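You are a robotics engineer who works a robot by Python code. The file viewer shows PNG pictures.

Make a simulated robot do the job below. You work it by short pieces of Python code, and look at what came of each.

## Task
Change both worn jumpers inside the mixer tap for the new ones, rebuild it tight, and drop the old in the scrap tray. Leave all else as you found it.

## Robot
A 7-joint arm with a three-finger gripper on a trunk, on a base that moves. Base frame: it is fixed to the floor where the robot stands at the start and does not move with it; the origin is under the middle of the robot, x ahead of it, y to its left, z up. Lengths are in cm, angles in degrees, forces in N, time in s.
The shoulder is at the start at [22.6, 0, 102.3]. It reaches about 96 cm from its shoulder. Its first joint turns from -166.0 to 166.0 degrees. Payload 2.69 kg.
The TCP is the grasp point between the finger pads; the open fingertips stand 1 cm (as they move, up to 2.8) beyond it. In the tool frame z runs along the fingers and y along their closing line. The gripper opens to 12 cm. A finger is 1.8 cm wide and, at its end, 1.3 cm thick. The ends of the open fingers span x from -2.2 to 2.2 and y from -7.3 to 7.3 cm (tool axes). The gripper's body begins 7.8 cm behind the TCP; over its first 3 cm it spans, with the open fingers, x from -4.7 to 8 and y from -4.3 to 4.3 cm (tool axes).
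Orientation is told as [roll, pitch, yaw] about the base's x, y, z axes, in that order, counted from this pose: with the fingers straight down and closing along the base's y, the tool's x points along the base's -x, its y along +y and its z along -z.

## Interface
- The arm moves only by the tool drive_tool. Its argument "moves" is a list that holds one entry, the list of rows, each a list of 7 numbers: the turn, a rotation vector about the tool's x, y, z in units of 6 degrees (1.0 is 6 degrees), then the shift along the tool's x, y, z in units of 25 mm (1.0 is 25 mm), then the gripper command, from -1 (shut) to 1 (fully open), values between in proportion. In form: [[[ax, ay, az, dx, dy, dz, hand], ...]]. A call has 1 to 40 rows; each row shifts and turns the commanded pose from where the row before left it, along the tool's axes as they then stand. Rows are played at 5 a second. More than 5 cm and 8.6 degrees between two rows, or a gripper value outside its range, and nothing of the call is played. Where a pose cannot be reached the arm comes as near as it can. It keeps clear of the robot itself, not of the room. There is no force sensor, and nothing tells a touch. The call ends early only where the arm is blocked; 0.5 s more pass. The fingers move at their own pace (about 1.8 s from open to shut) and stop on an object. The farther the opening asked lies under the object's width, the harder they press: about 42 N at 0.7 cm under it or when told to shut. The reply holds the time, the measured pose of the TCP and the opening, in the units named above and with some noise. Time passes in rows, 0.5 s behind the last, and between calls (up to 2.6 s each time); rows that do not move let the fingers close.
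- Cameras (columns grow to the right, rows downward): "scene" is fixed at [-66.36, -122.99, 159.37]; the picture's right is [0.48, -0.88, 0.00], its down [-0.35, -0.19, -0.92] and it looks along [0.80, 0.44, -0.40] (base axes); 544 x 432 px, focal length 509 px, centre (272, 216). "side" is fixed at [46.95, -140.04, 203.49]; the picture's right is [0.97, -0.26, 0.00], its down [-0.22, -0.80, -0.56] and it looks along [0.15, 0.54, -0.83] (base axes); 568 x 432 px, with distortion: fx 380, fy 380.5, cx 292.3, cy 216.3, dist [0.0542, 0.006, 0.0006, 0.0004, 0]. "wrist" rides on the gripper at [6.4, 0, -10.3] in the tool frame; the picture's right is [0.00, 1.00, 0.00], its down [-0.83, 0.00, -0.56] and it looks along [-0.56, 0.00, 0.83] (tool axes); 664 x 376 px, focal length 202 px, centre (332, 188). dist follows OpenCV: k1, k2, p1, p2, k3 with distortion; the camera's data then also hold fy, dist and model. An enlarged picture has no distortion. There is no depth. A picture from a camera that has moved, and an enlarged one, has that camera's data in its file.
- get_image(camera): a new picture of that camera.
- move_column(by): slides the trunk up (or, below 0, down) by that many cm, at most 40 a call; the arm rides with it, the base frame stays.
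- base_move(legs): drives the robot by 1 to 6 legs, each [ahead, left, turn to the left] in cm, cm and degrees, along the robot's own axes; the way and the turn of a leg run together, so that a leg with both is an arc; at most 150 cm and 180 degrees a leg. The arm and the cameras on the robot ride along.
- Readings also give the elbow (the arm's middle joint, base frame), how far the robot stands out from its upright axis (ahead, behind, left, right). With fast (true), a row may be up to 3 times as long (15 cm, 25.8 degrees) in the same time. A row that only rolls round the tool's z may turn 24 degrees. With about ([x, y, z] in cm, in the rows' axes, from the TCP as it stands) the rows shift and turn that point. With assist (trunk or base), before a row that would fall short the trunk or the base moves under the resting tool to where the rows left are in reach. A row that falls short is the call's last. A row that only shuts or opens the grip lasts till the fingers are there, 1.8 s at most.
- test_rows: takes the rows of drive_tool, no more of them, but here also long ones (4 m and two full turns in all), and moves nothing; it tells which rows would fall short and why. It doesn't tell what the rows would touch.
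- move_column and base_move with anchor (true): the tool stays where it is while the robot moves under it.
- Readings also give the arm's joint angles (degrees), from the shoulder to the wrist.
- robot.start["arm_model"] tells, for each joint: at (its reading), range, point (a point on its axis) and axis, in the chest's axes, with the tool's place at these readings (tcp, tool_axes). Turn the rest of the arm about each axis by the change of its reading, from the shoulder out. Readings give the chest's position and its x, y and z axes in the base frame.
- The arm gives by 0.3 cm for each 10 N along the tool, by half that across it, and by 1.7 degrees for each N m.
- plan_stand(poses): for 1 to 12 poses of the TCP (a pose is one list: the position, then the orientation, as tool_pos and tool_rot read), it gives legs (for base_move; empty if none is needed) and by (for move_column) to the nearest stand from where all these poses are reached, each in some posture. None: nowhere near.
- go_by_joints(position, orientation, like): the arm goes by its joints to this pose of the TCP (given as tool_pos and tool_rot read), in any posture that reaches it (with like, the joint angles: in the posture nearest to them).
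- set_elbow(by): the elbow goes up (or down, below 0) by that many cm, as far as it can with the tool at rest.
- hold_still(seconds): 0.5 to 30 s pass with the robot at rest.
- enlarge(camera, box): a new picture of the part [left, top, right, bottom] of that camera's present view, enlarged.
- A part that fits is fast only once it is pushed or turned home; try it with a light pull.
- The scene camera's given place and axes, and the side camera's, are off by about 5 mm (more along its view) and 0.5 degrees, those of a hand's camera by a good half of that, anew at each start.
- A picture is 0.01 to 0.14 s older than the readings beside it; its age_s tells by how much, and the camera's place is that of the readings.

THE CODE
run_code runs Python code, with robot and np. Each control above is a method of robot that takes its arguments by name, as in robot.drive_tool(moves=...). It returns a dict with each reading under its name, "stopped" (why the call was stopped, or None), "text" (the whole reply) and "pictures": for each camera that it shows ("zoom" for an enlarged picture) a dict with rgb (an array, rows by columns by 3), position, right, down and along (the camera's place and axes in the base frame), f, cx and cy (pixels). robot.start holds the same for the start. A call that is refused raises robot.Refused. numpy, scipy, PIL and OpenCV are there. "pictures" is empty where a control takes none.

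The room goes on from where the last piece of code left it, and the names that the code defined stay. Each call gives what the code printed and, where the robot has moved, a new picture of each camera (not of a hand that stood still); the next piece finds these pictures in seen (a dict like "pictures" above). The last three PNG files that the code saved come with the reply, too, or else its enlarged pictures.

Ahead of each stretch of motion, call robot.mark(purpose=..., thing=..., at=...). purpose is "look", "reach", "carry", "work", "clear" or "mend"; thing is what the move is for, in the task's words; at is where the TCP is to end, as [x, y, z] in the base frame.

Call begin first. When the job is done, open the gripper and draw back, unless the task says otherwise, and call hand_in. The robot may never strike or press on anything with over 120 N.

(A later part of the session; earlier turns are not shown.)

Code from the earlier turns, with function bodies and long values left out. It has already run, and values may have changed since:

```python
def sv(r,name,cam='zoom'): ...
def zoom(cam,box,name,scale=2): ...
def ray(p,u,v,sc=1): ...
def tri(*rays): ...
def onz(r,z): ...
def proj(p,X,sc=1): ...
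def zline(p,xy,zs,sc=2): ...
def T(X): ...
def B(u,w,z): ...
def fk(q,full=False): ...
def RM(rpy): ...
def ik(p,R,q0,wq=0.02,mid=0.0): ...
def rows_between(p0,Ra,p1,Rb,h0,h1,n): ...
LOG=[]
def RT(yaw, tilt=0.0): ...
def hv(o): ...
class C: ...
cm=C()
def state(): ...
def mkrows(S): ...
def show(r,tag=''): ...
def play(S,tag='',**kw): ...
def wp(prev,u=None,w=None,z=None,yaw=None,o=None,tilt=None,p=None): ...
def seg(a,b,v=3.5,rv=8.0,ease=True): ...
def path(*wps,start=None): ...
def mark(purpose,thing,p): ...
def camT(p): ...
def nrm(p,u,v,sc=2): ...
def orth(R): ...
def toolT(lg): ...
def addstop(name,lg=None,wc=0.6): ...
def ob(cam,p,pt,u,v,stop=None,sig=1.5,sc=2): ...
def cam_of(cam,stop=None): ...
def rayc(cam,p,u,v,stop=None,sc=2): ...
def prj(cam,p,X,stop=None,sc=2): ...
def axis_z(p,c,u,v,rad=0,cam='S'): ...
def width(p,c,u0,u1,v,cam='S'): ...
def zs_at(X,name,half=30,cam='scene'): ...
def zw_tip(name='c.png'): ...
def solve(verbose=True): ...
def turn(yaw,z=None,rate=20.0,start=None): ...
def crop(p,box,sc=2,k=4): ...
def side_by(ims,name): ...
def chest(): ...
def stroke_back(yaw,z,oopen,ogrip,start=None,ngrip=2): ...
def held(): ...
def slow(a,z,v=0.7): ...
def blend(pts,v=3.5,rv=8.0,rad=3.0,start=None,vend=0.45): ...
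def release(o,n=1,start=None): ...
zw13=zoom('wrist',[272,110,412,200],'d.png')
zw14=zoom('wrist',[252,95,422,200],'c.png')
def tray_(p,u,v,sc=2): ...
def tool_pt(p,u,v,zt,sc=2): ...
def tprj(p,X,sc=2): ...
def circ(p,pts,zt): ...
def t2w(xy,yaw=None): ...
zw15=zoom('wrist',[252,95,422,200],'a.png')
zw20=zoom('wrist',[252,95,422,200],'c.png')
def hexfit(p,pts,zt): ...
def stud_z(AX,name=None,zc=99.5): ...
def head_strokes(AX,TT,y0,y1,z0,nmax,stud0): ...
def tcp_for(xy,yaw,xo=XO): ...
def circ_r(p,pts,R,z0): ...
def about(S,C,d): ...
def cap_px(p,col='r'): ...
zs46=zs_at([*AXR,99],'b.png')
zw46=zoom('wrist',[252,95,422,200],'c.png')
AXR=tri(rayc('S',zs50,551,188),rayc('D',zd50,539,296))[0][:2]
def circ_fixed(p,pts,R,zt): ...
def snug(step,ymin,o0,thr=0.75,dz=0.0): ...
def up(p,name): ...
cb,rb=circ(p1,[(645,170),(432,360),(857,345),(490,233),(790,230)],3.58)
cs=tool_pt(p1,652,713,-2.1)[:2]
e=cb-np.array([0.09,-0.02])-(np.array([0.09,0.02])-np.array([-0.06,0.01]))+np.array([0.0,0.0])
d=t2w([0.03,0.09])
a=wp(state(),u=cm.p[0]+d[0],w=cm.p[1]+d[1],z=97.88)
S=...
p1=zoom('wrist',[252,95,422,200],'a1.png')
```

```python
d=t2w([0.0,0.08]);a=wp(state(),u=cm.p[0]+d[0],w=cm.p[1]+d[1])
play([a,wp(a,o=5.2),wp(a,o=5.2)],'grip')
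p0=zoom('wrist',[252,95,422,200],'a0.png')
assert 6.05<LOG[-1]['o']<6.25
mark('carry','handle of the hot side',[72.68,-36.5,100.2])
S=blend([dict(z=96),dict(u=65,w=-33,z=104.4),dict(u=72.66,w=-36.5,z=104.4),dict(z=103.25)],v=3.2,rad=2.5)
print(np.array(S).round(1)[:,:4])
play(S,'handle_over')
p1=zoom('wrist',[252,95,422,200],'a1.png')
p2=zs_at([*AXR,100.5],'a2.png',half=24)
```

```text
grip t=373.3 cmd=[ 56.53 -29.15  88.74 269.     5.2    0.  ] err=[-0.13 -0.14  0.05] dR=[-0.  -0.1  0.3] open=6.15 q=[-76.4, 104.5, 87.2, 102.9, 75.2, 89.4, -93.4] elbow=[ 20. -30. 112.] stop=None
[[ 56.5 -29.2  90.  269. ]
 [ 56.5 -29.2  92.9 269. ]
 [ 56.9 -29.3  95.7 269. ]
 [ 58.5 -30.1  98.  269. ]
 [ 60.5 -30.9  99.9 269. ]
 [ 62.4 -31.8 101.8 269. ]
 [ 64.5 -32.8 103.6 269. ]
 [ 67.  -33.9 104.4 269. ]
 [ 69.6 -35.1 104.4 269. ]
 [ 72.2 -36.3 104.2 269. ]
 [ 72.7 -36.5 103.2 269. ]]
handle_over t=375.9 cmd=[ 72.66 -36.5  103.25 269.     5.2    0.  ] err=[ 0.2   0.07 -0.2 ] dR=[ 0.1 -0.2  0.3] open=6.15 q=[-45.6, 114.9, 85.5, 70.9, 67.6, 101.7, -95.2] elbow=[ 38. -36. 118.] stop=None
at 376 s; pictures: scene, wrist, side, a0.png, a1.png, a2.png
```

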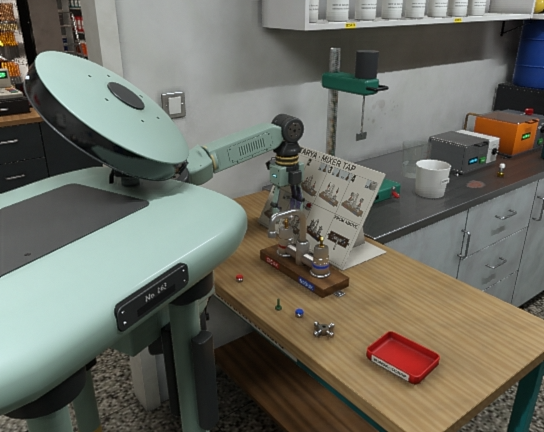

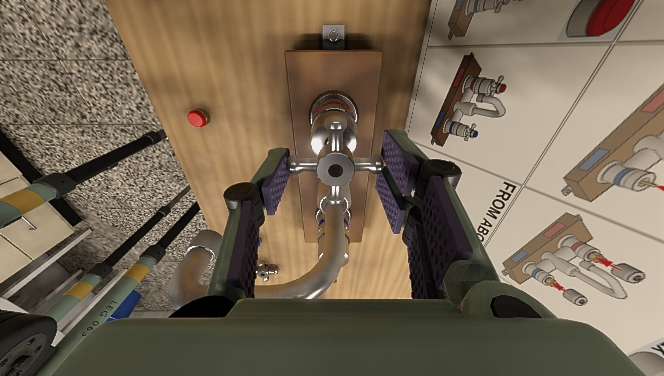

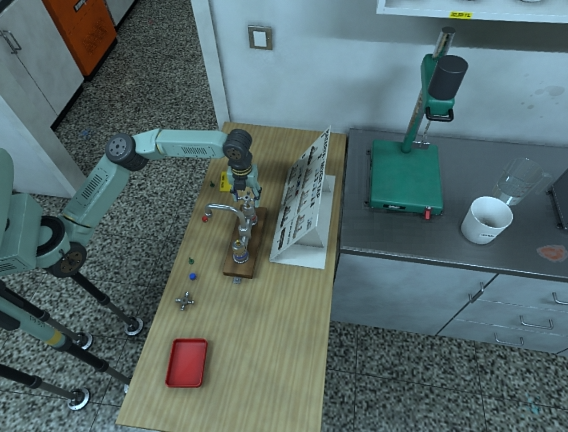

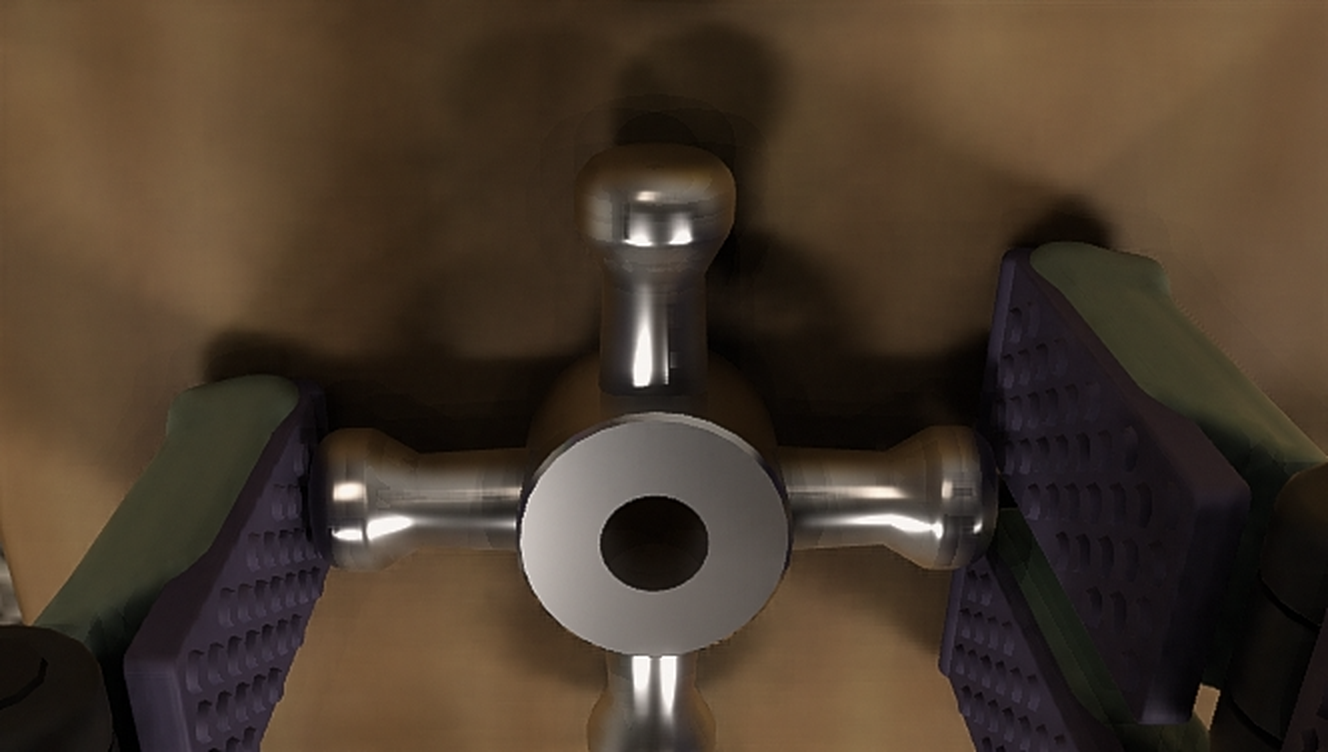

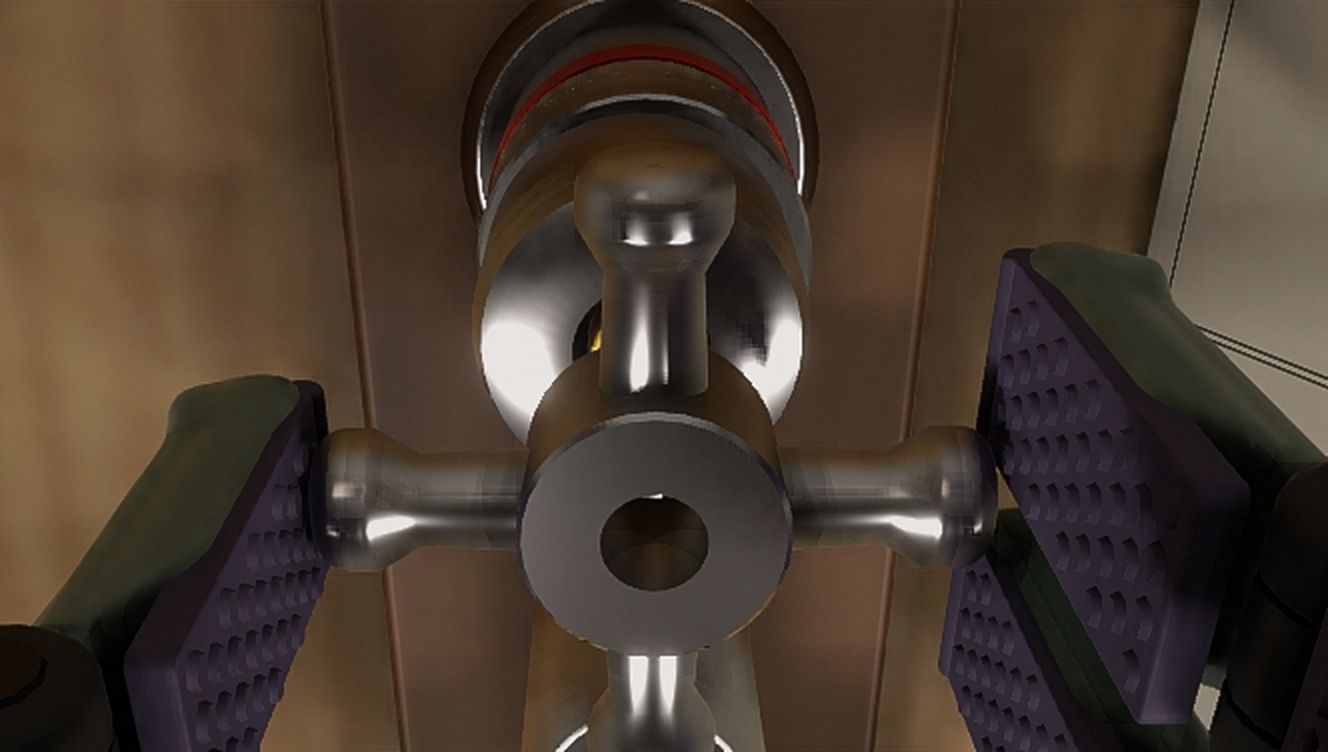

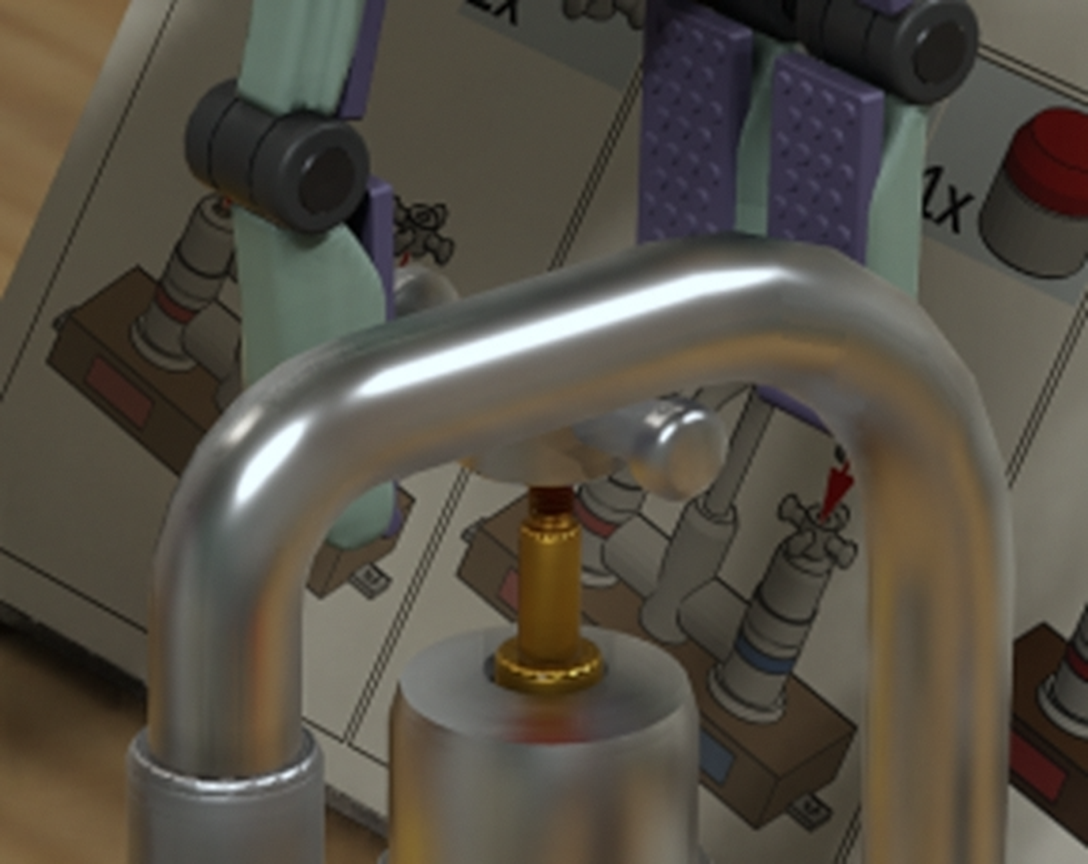

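```python
up(zw46,'a0.png')
ch,rh=circ(p1,[(654,495),(600,543),(654,591),(709,543)],0.55);print('hub',ch,rh)
for zt in (8.1,8.23,8.4): print(zt,circ(p1,[(645,93),(480,243),(811,255),(540,132),(752,135)],zt))
print('cover top',circ(p1,[(481,340),(802,340),(560,212),(742,225)],5.8))
print('scene hub',width(p2,AXR,461,640,460))
p3=zs_at([*AXR,100.5],'a2.png',half=18,cam='side')
```

```text
hub [ 0.14 -0.01] 0.46700718158366267
8.1 (array([ 0.05, -0.01]), np.float64(2.141909347357752))
8.23 (array([ 0.01, -0.01]), np.float64(2.1570059397431187))
8.4 (array([-0.05, -0.01]), np.float64(2.1767476374778267))
cover top (array([-0.21, -0.07]), np.float64(1.8787697375363543))
scene hub (np.float64(2.25), np.float64(0.0))
at 376 s; pictures: a0.png, a2.png
```

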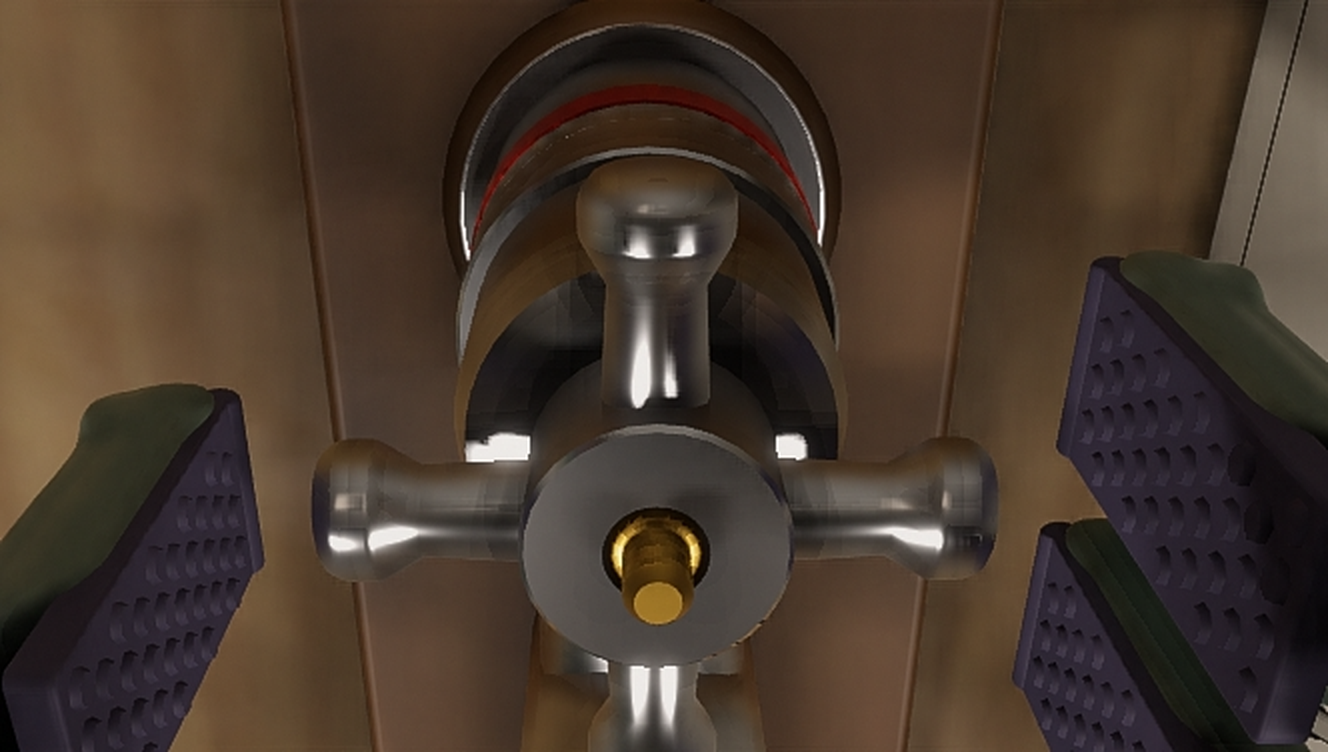

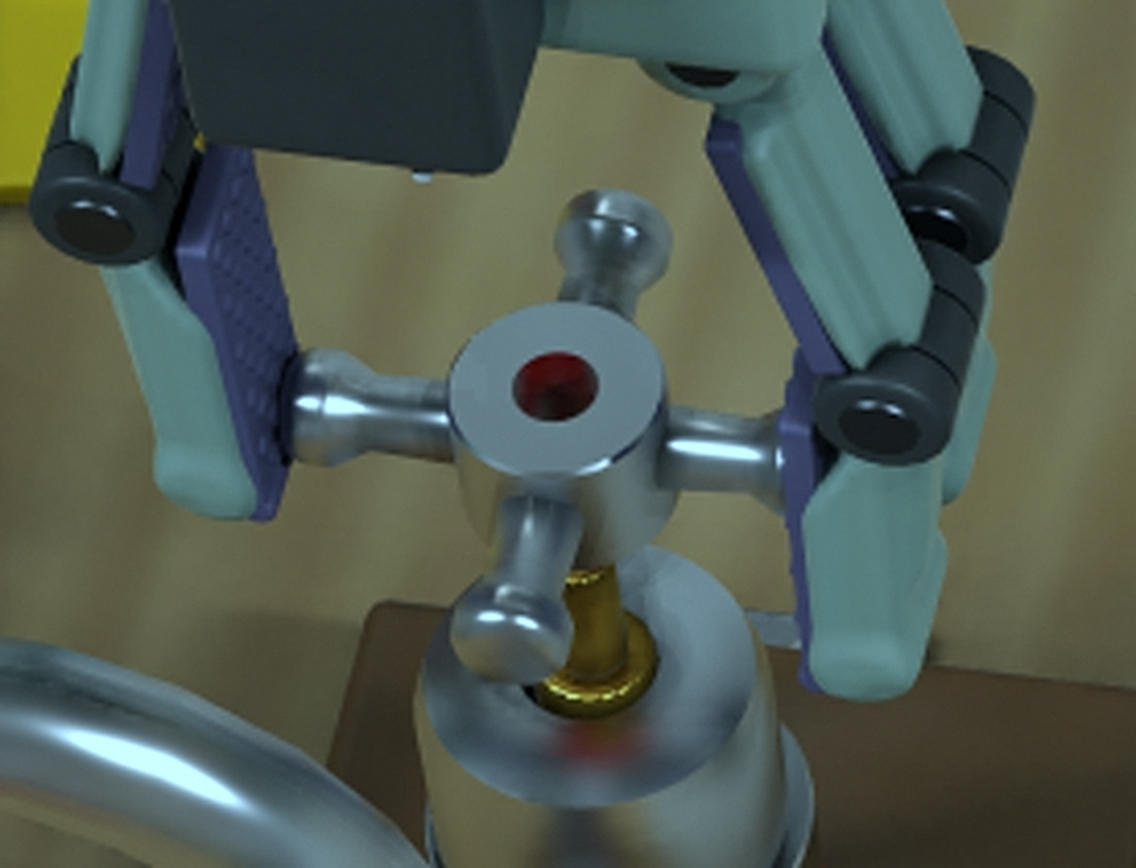

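```python
ch0,rh0=circ(zw46,[(656,507),(602,554),(656,602),(710,554)],0.63)
cb0,rb0=circ(zw46,[(648,147),(457,330),(839,330),(520,197),(780,198)],5.51)
print(ch0,rh0,cb0,rb0,cb0-ch0)
print(circ_r(zw46,[(648,147),(457,330),(839,330),(520,197),(780,198)],2.16,5.5),circ_r(p1,[(645,93),(480,243),(811,255),(540,132),(752,135)],2.16,8.2))
print(circ_r(zw46,[(657,424),(521,553),(657,665),(794,553)],1.17,0.6),circ_r(p1,[(655,412),(518,541),(655,655),(793,541)],1.17,0.6))
print('side hub top',axis_z(p3,AXR,556,386,0,'D'))
```

```text
[-0.02  0.01] 0.46935336196587196 [ 0.02 -0.  ] 2.183645229381201 [ 0.04 -0.01]
(array([ 0.09, -0.  ]), np.float64(5.338322888250932)) (array([ 0.  , -0.01]), np.float64(8.255782496040094))
(array([0.1 , 0.02]), np.float64(0.49748765681331264)) (array([0.21, 0.  ]), np.float64(0.49388625526721874))
side hub top (np.float64(102.73914861208361), np.float64(0.07594449639031808))
at 376 s; pictures: none, as the robot has not moved
```

```python
a=wp(state(),u=cm.p[0]-0.04,w=cm.p[1]-0.18,z=103.2)
play([a]+slow(a,101.6,v=0.45),'enter');chest()
p1=zoom('wrist',[252,95,422,200],'a1.png')
p3=zs_at([*AXR,100.5],'a2.png',half=18,cam='side')
```

```text
enter t=377.1 cmd=[ 72.62 -36.68 101.6  269.     5.2    0.  ] err=[-0.07  0.02  0.49] dR=[ 0.09 -0.4   0.3 ] open=6.15 q=[-46.2, 114.2, 85.7, 72.8, 68.0, 100.4, -96.1] elbow=[ 37. -36. 117.] stop=None
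  chest [-15.47, -68.47, 102.54] [-0.0012, -0.0001, 1.0] fk [ 72.65 -36.73 102.11]
at 377 s; pictures: scene, wrist, side, a1.png, a2.png
```

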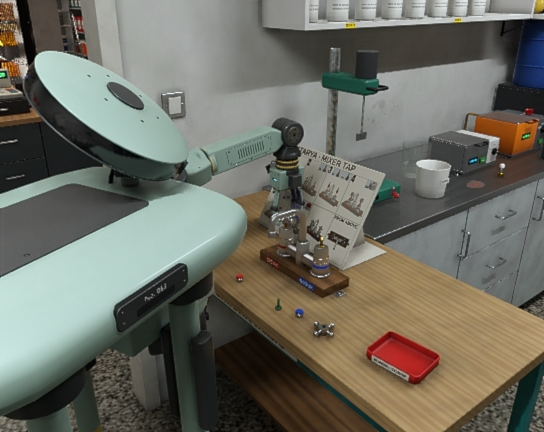

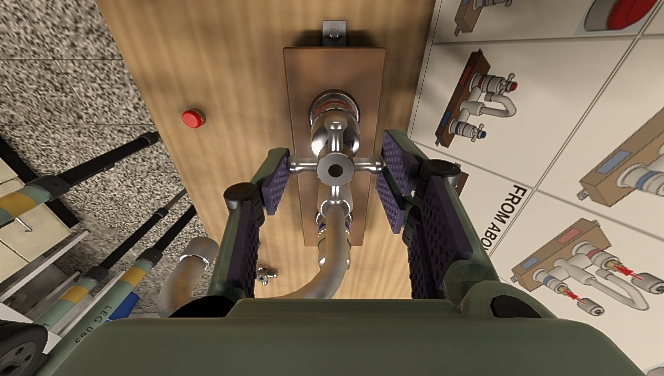

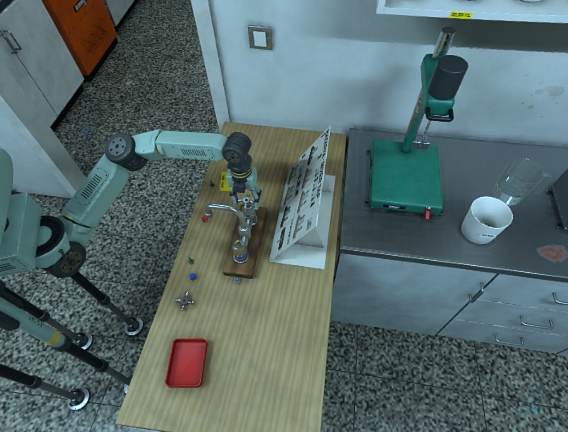

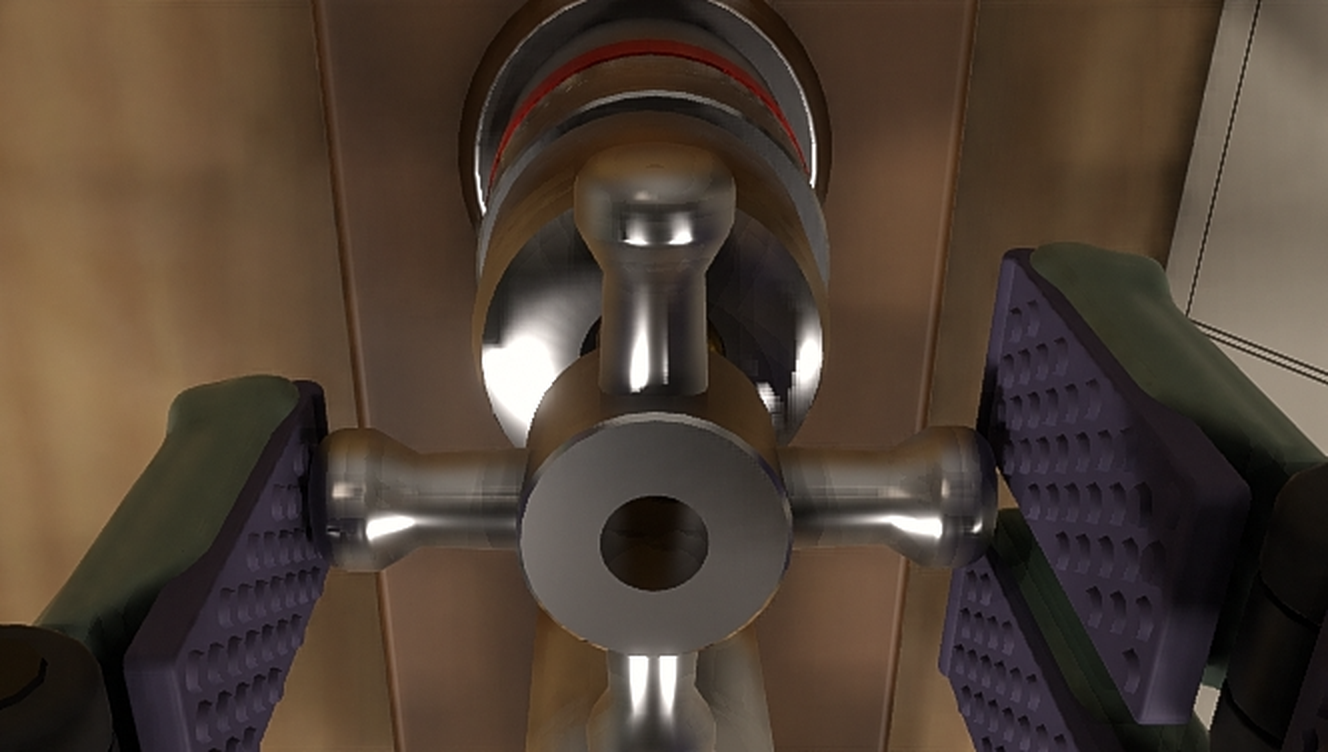

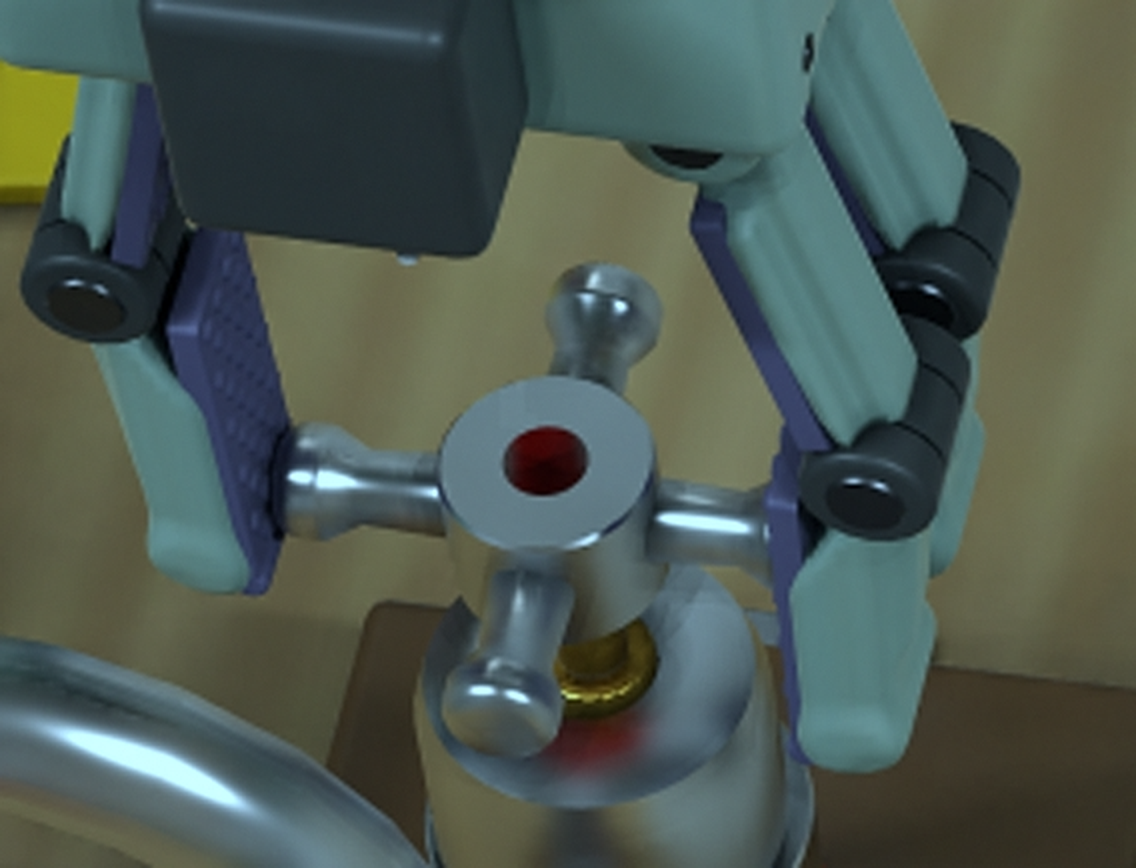

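```python
pts=[(652,90),(478,250),(829,255),(540,132),(765,133)]
print(circ(p1,pts,7.27),circ_r(p1,pts,2.16,7.2))
print('side hub top',axis_z(p3,AXR,546,461,0,'D'))
p2=zs_at([*AXR,100.5],'a2.png',half=18)
print('gland side',axis_z(p3,AXR,591,665,0,'D'))
```

```text
(array([0.23, 0.07]), np.float64(2.1756612727070834)) (array([0.27, 0.07]), np.float64(7.143204264178241))
side hub top (np.float64(101.46404313101209), np.float64(-0.1629750559186672))
gland side (np.float64(97.66948312930587), np.float64(-0.053184403304396076))
at 377 s; pictures: a2.png
```

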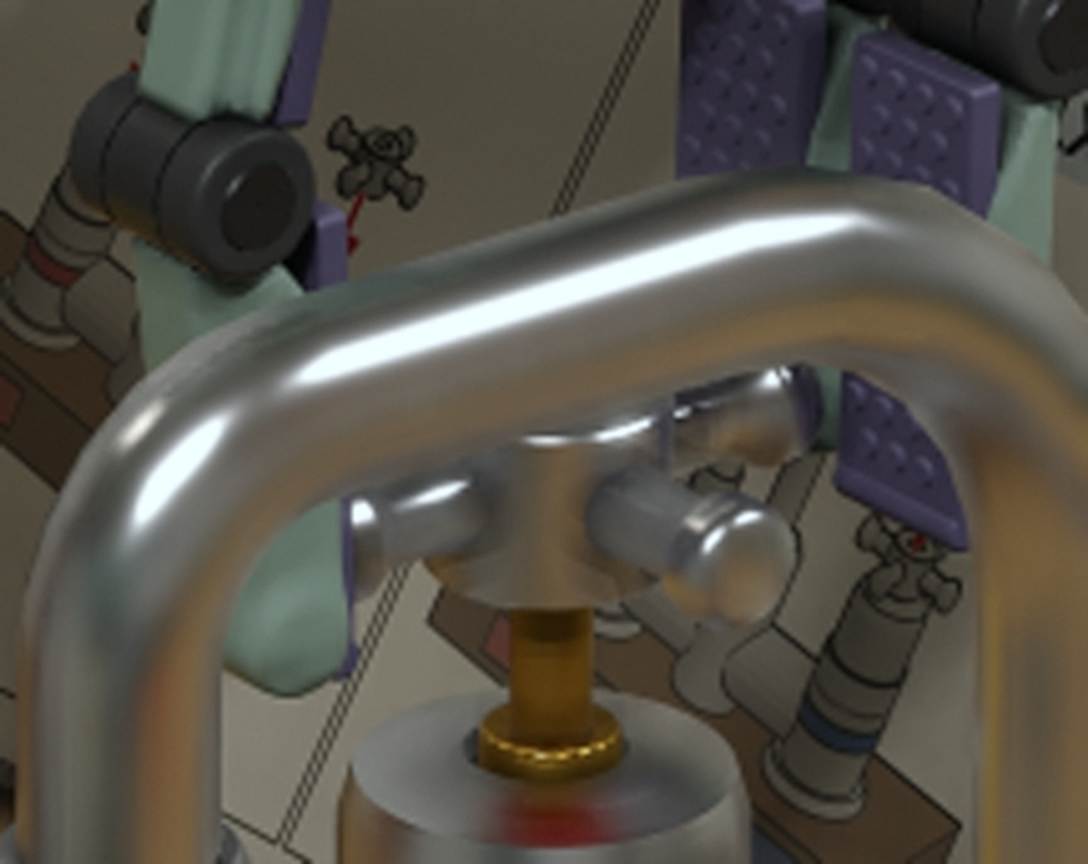

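```python
a=wp(state(),u=cm.p[0]+0.06,z=102.05);b=wp(a,u=cm.p[0]+0.12,w=cm.p[1]+0.05,z=102.15)
mark('mend','handle of the hot side: centre it on the spindle',[b[0],b[1],101.4])
play([a,b,wp(b,z=101.9),wp(b,z=101.65),wp(b,z=101.45)],'centre');chest()
p1=zoom('wrist',[252,95,422,200],'a1.png')
```

```text
centre t=378.4 cmd=[ 72.74 -36.63 101.45 269.     5.2    0.  ] err=[ 0.18  0.11 -0.06] dR=[-0.  -0.2  0.4] open=6.15 q=[-46.0, 113.7, 86.2, 72.8, 68.2, 100.1, -96.1] elbow=[ 37. -36. 117.] stop=None
  chest [-15.42, -68.36, 102.73] [0.0001, 0.0, 1.0] fk [ 72.78 -36.54 101.53]
at 378 s; pictures: scene, wrist, side, a1.png
```

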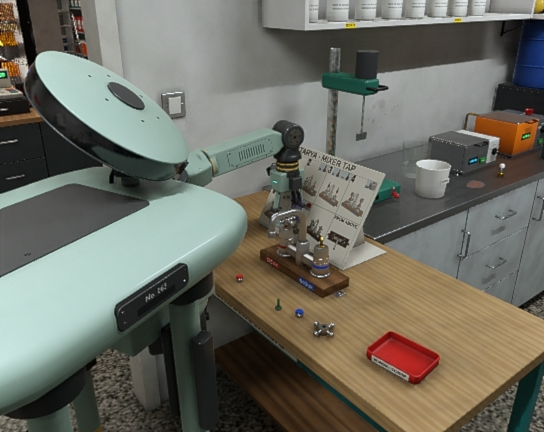

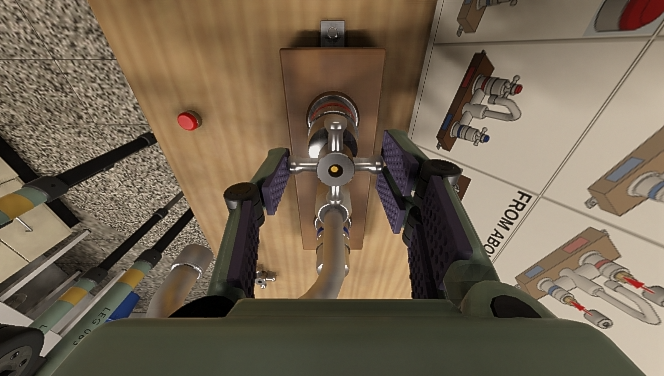

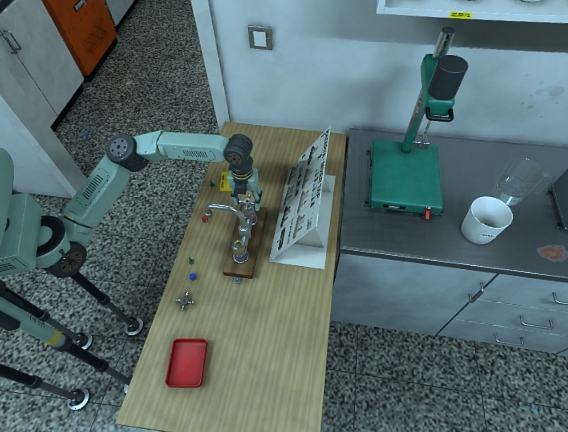

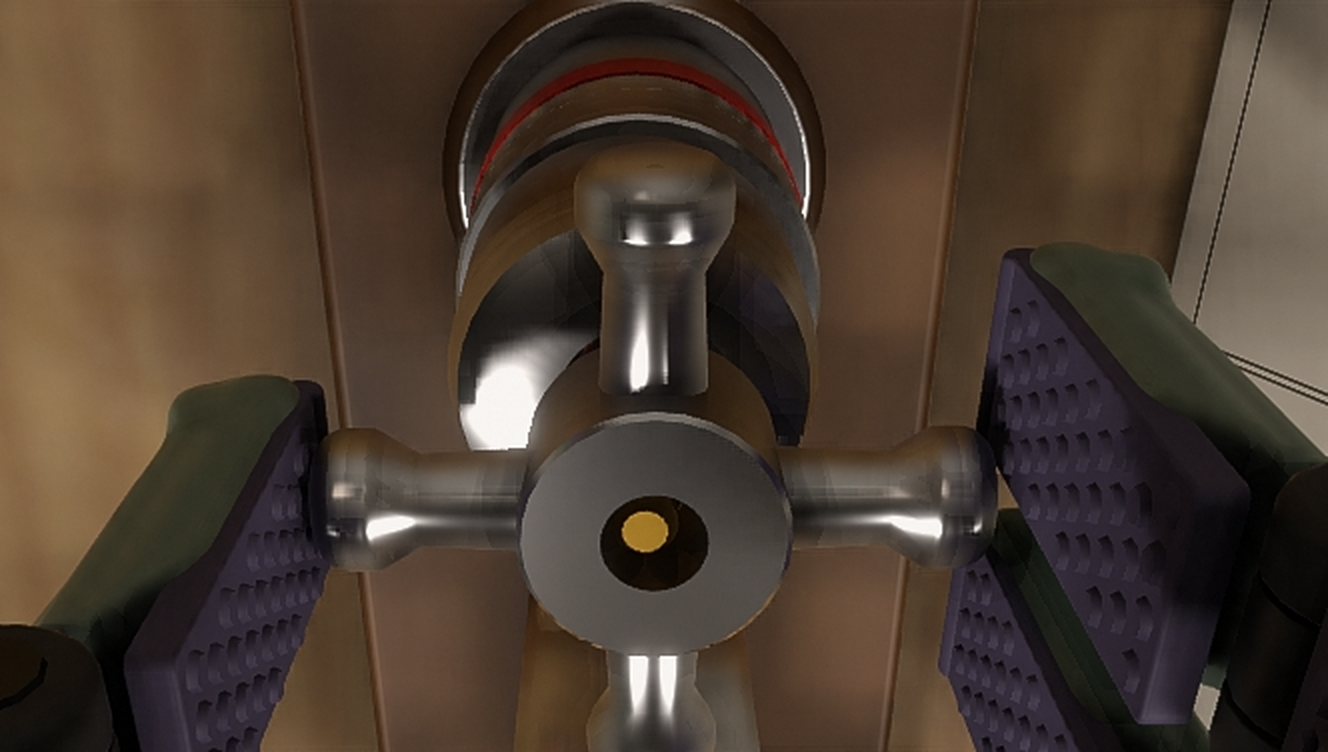

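```python
a=wp(state(),u=cm.p[0]-0.06,z=101.1)
mark('work','handle of the hot side: press home',[a[0],a[1],100.2])
play([a]+slow(a,99.7,v=0.45),'press');chest()
p1=zoom('wrist',[252,95,422,200],'a1.png')
p2=zs_at([*AXR,99.5],'a2.png',half=24)
up(zs46,'a0.png')
```

```text
press t=379.6 cmd=[ 72.68 -36.63  99.7  269.     5.2    0.  ] err=[ 0.12 -0.03  0.65] dR=[ 0.29 -0.7   0.3 ] open=6.15 q=[-46.8, 113.0, 86.5, 74.6, 68.9, 98.5, -96.7] elbow=[ 37. -35. 117.] stop=None
  chest [-15.46, -68.34, 102.63] [-0.0009, 0.0, 1.0] fk [ 72.74 -36.46 100.38]
at 380 s; pictures: scene, wrist, side, a1.png, a2.png, a0.png
```

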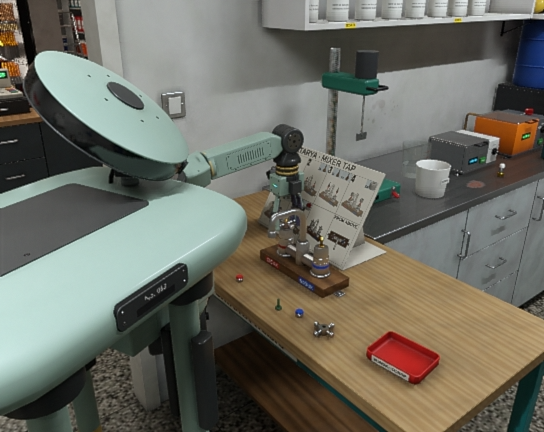

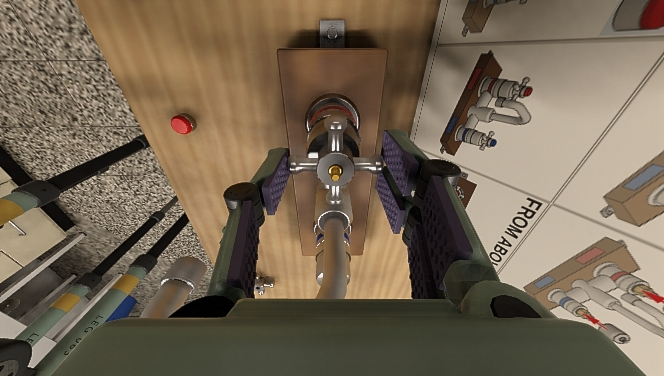

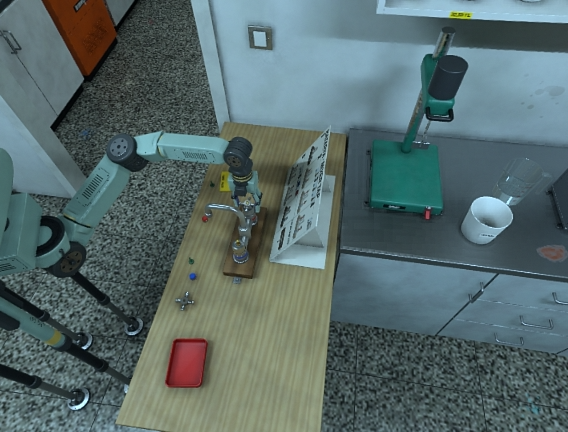

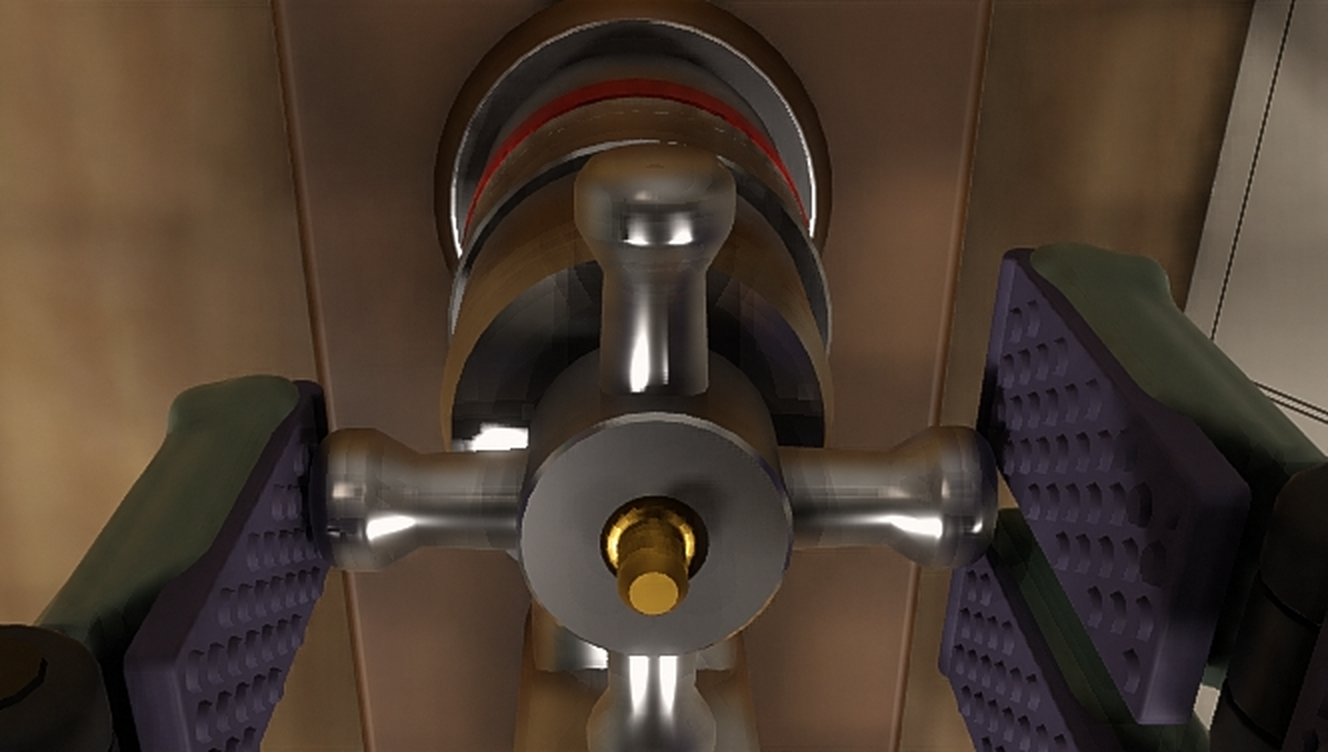

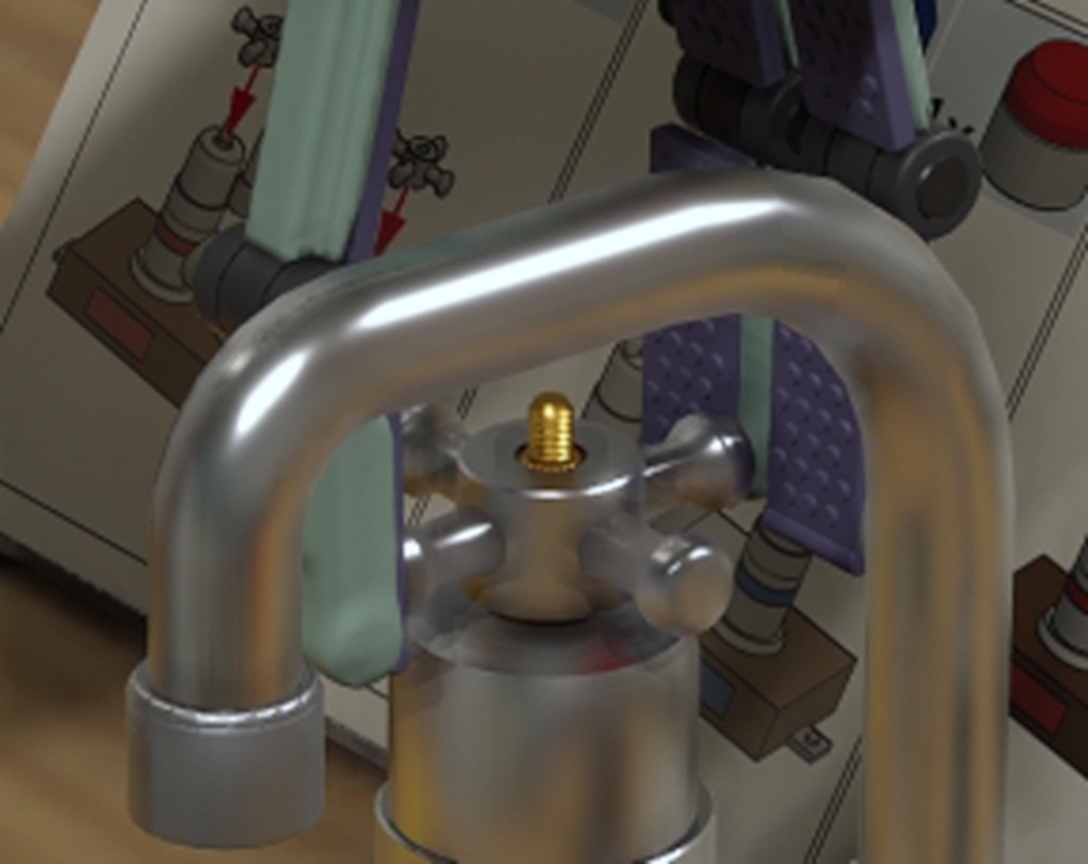

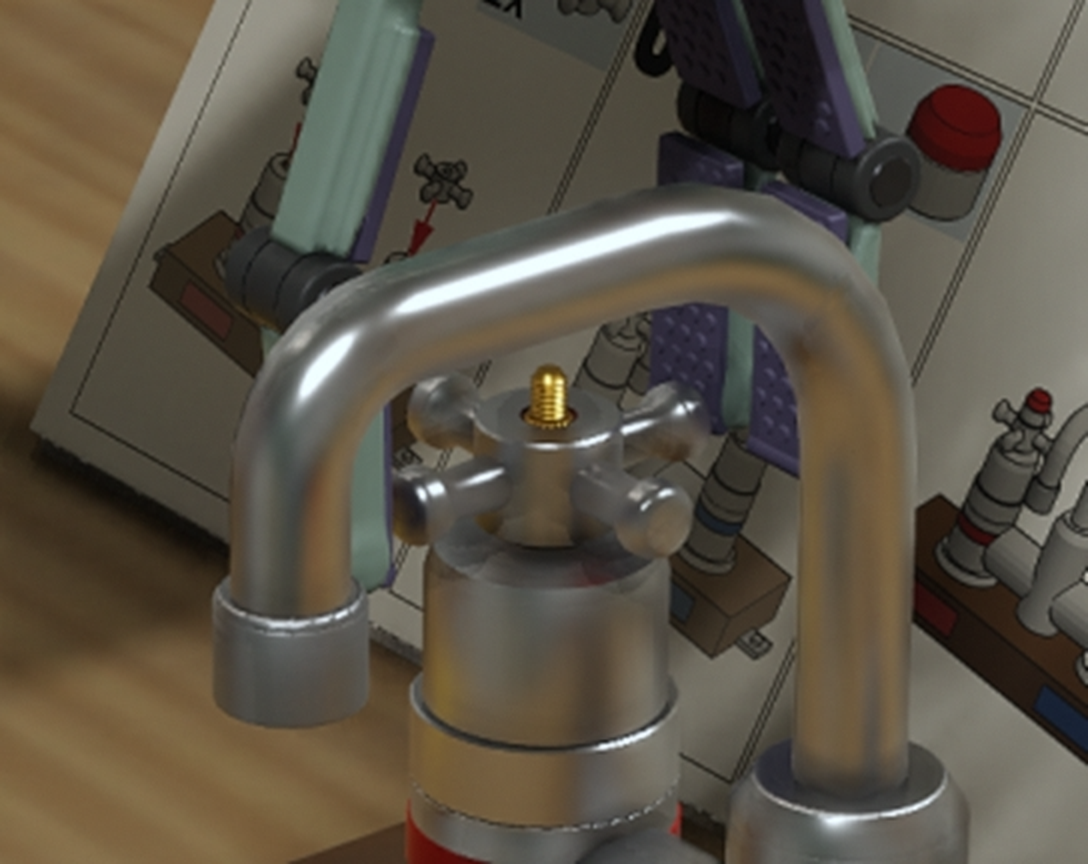

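```python
mark('work','handle of the hot side: light pull',[cm.p[0],cm.p[1],100.5])
play([wp(state(),z=100.2),wp(state(),z=100.55)],'pull');chest()
p1=zoom('wrist',[252,95,422,200],'a1.png')
p2=zs_at([*AXR,99.5],'a2.png',half=24)
```

```text
pull t=380.3 cmd=[ 72.68 -36.63 100.55 269.     5.2    0.  ] err=[ 0.12  0.17 -0.22] dR=[-0.  -0.2  0.3] open=6.15 q=[-46.6, 113.1, 86.5, 74.3, 68.5, 99.0, -96.7] elbow=[ 37. -35. 117.] stop=None
  chest [-15.31, -68.41, 102.5] [0.0001, 0.0, 1.0] fk [ 72.82 -36.63 100.33]
at 380 s; pictures: scene, wrist, side, a1.png, a2.png
```

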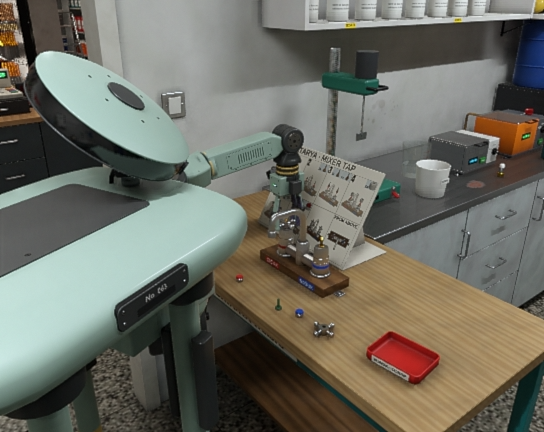

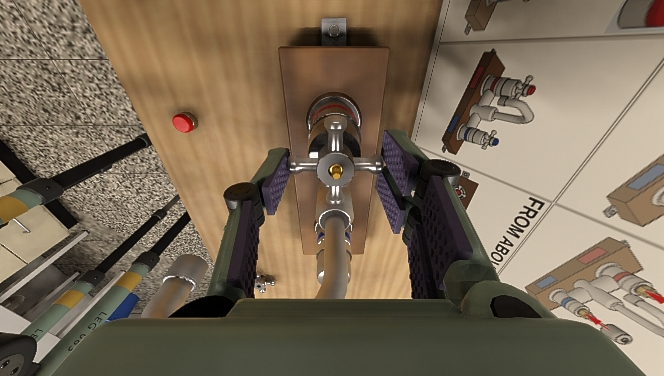

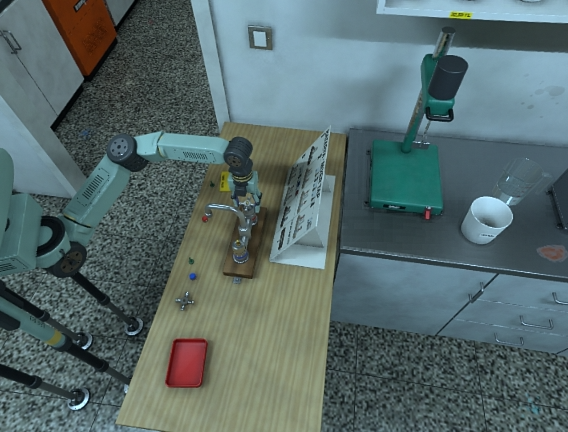

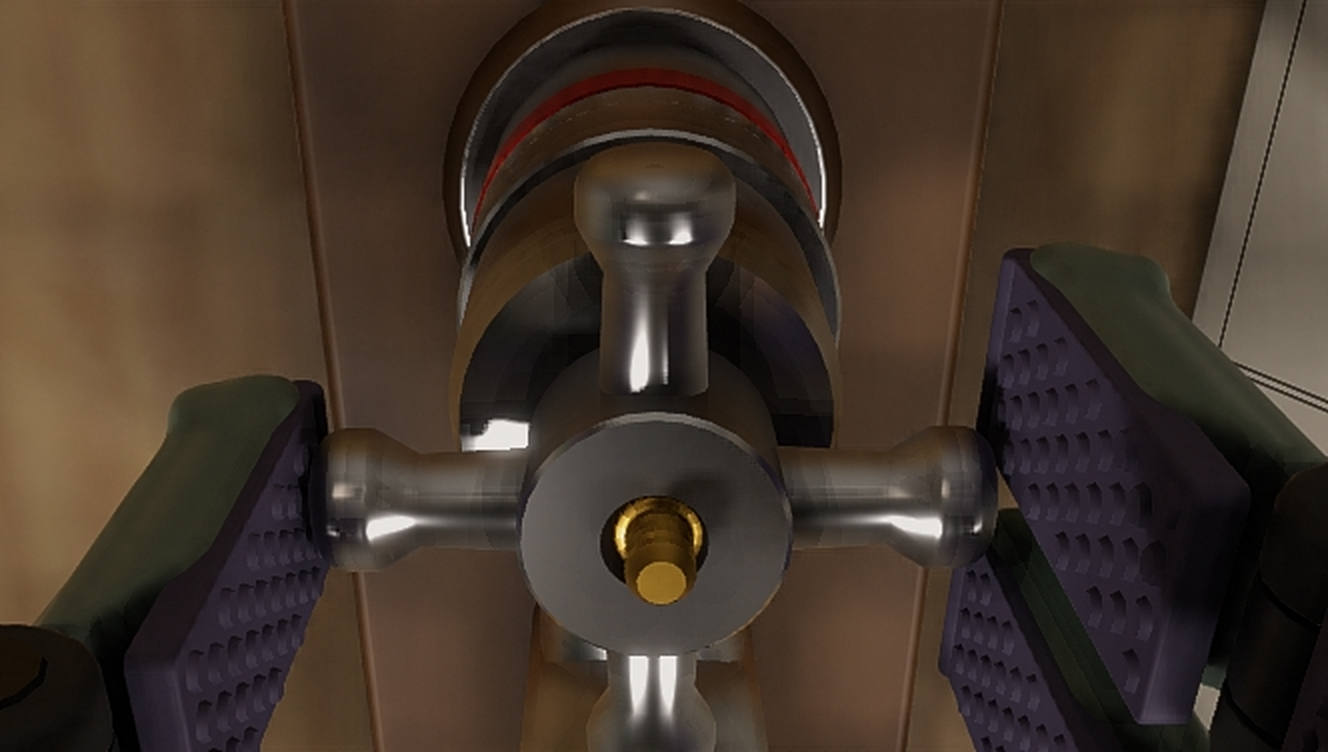

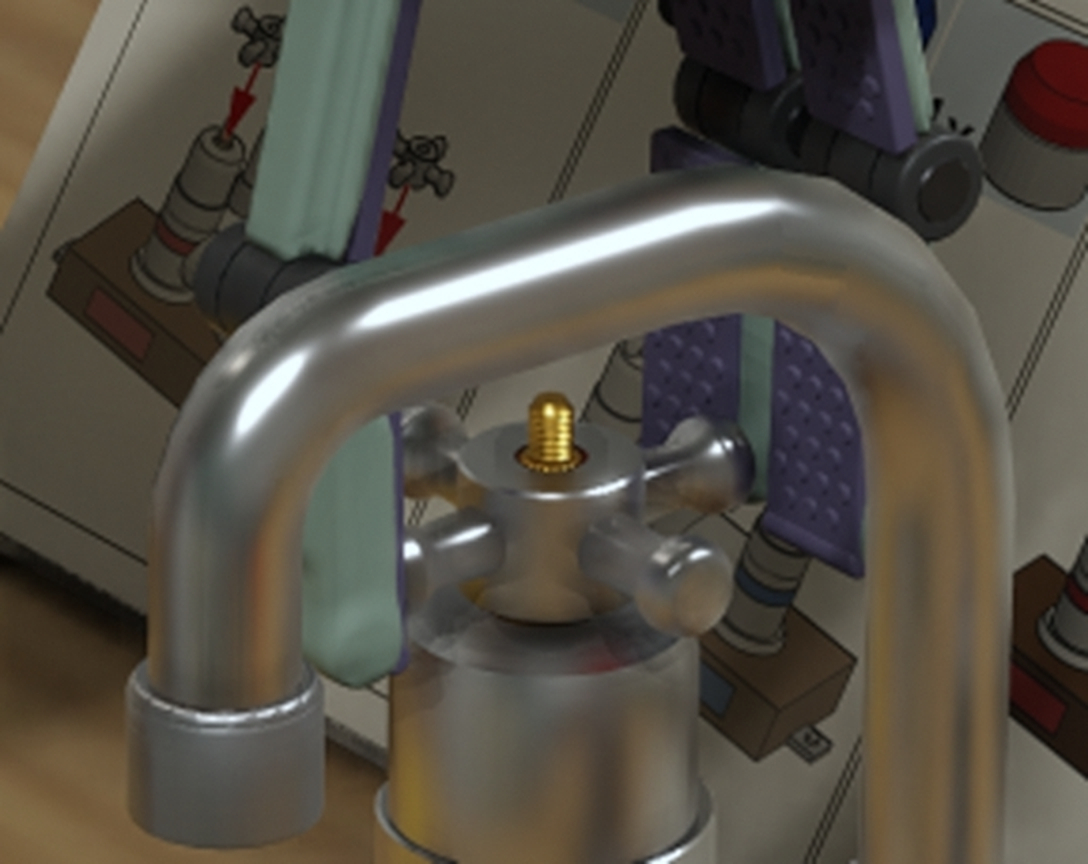

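```python
up(zw13,'a0.png');up(zw14,'a1.png');up(zw15,'a2.png')
for i in (22,23,24,65,66): print(LOG[i]['tag'],LOG[i]['cmd'][:3],LOG[i]['r']['chest axes'][2],LOG[i]['p']-LOG[i]['cmd'][:3],LOG[i]['r']['time'])
```

```text
handle_pre [ 72.76 -51.45 100.15] [0.0, -0.0001, 1.0] [ 0.18 -0.12 -0.19] 61.7
grip [ 72.65 -51.36 100.15] [0.0, 0.0001, 1.0] [0.12 0.2  0.03] 62.2
pull [ 72.65 -51.36 100.95] [-0.0001, 0.0, 1.0] [0.11 0.06 0.13] 63.2
handle_pre [ 72.68 -36.47 100.3 ] [0.0, 0.0, 1.0] [ 0.11 -0.01  0.03] 187.8
pull [ 72.68 -36.47 101.1 ] [0.0, 0.0, 1.0] [0.07 0.09 0.09] 189.8
at 380 s; pictures: a0.png, a1.png, a2.png
```

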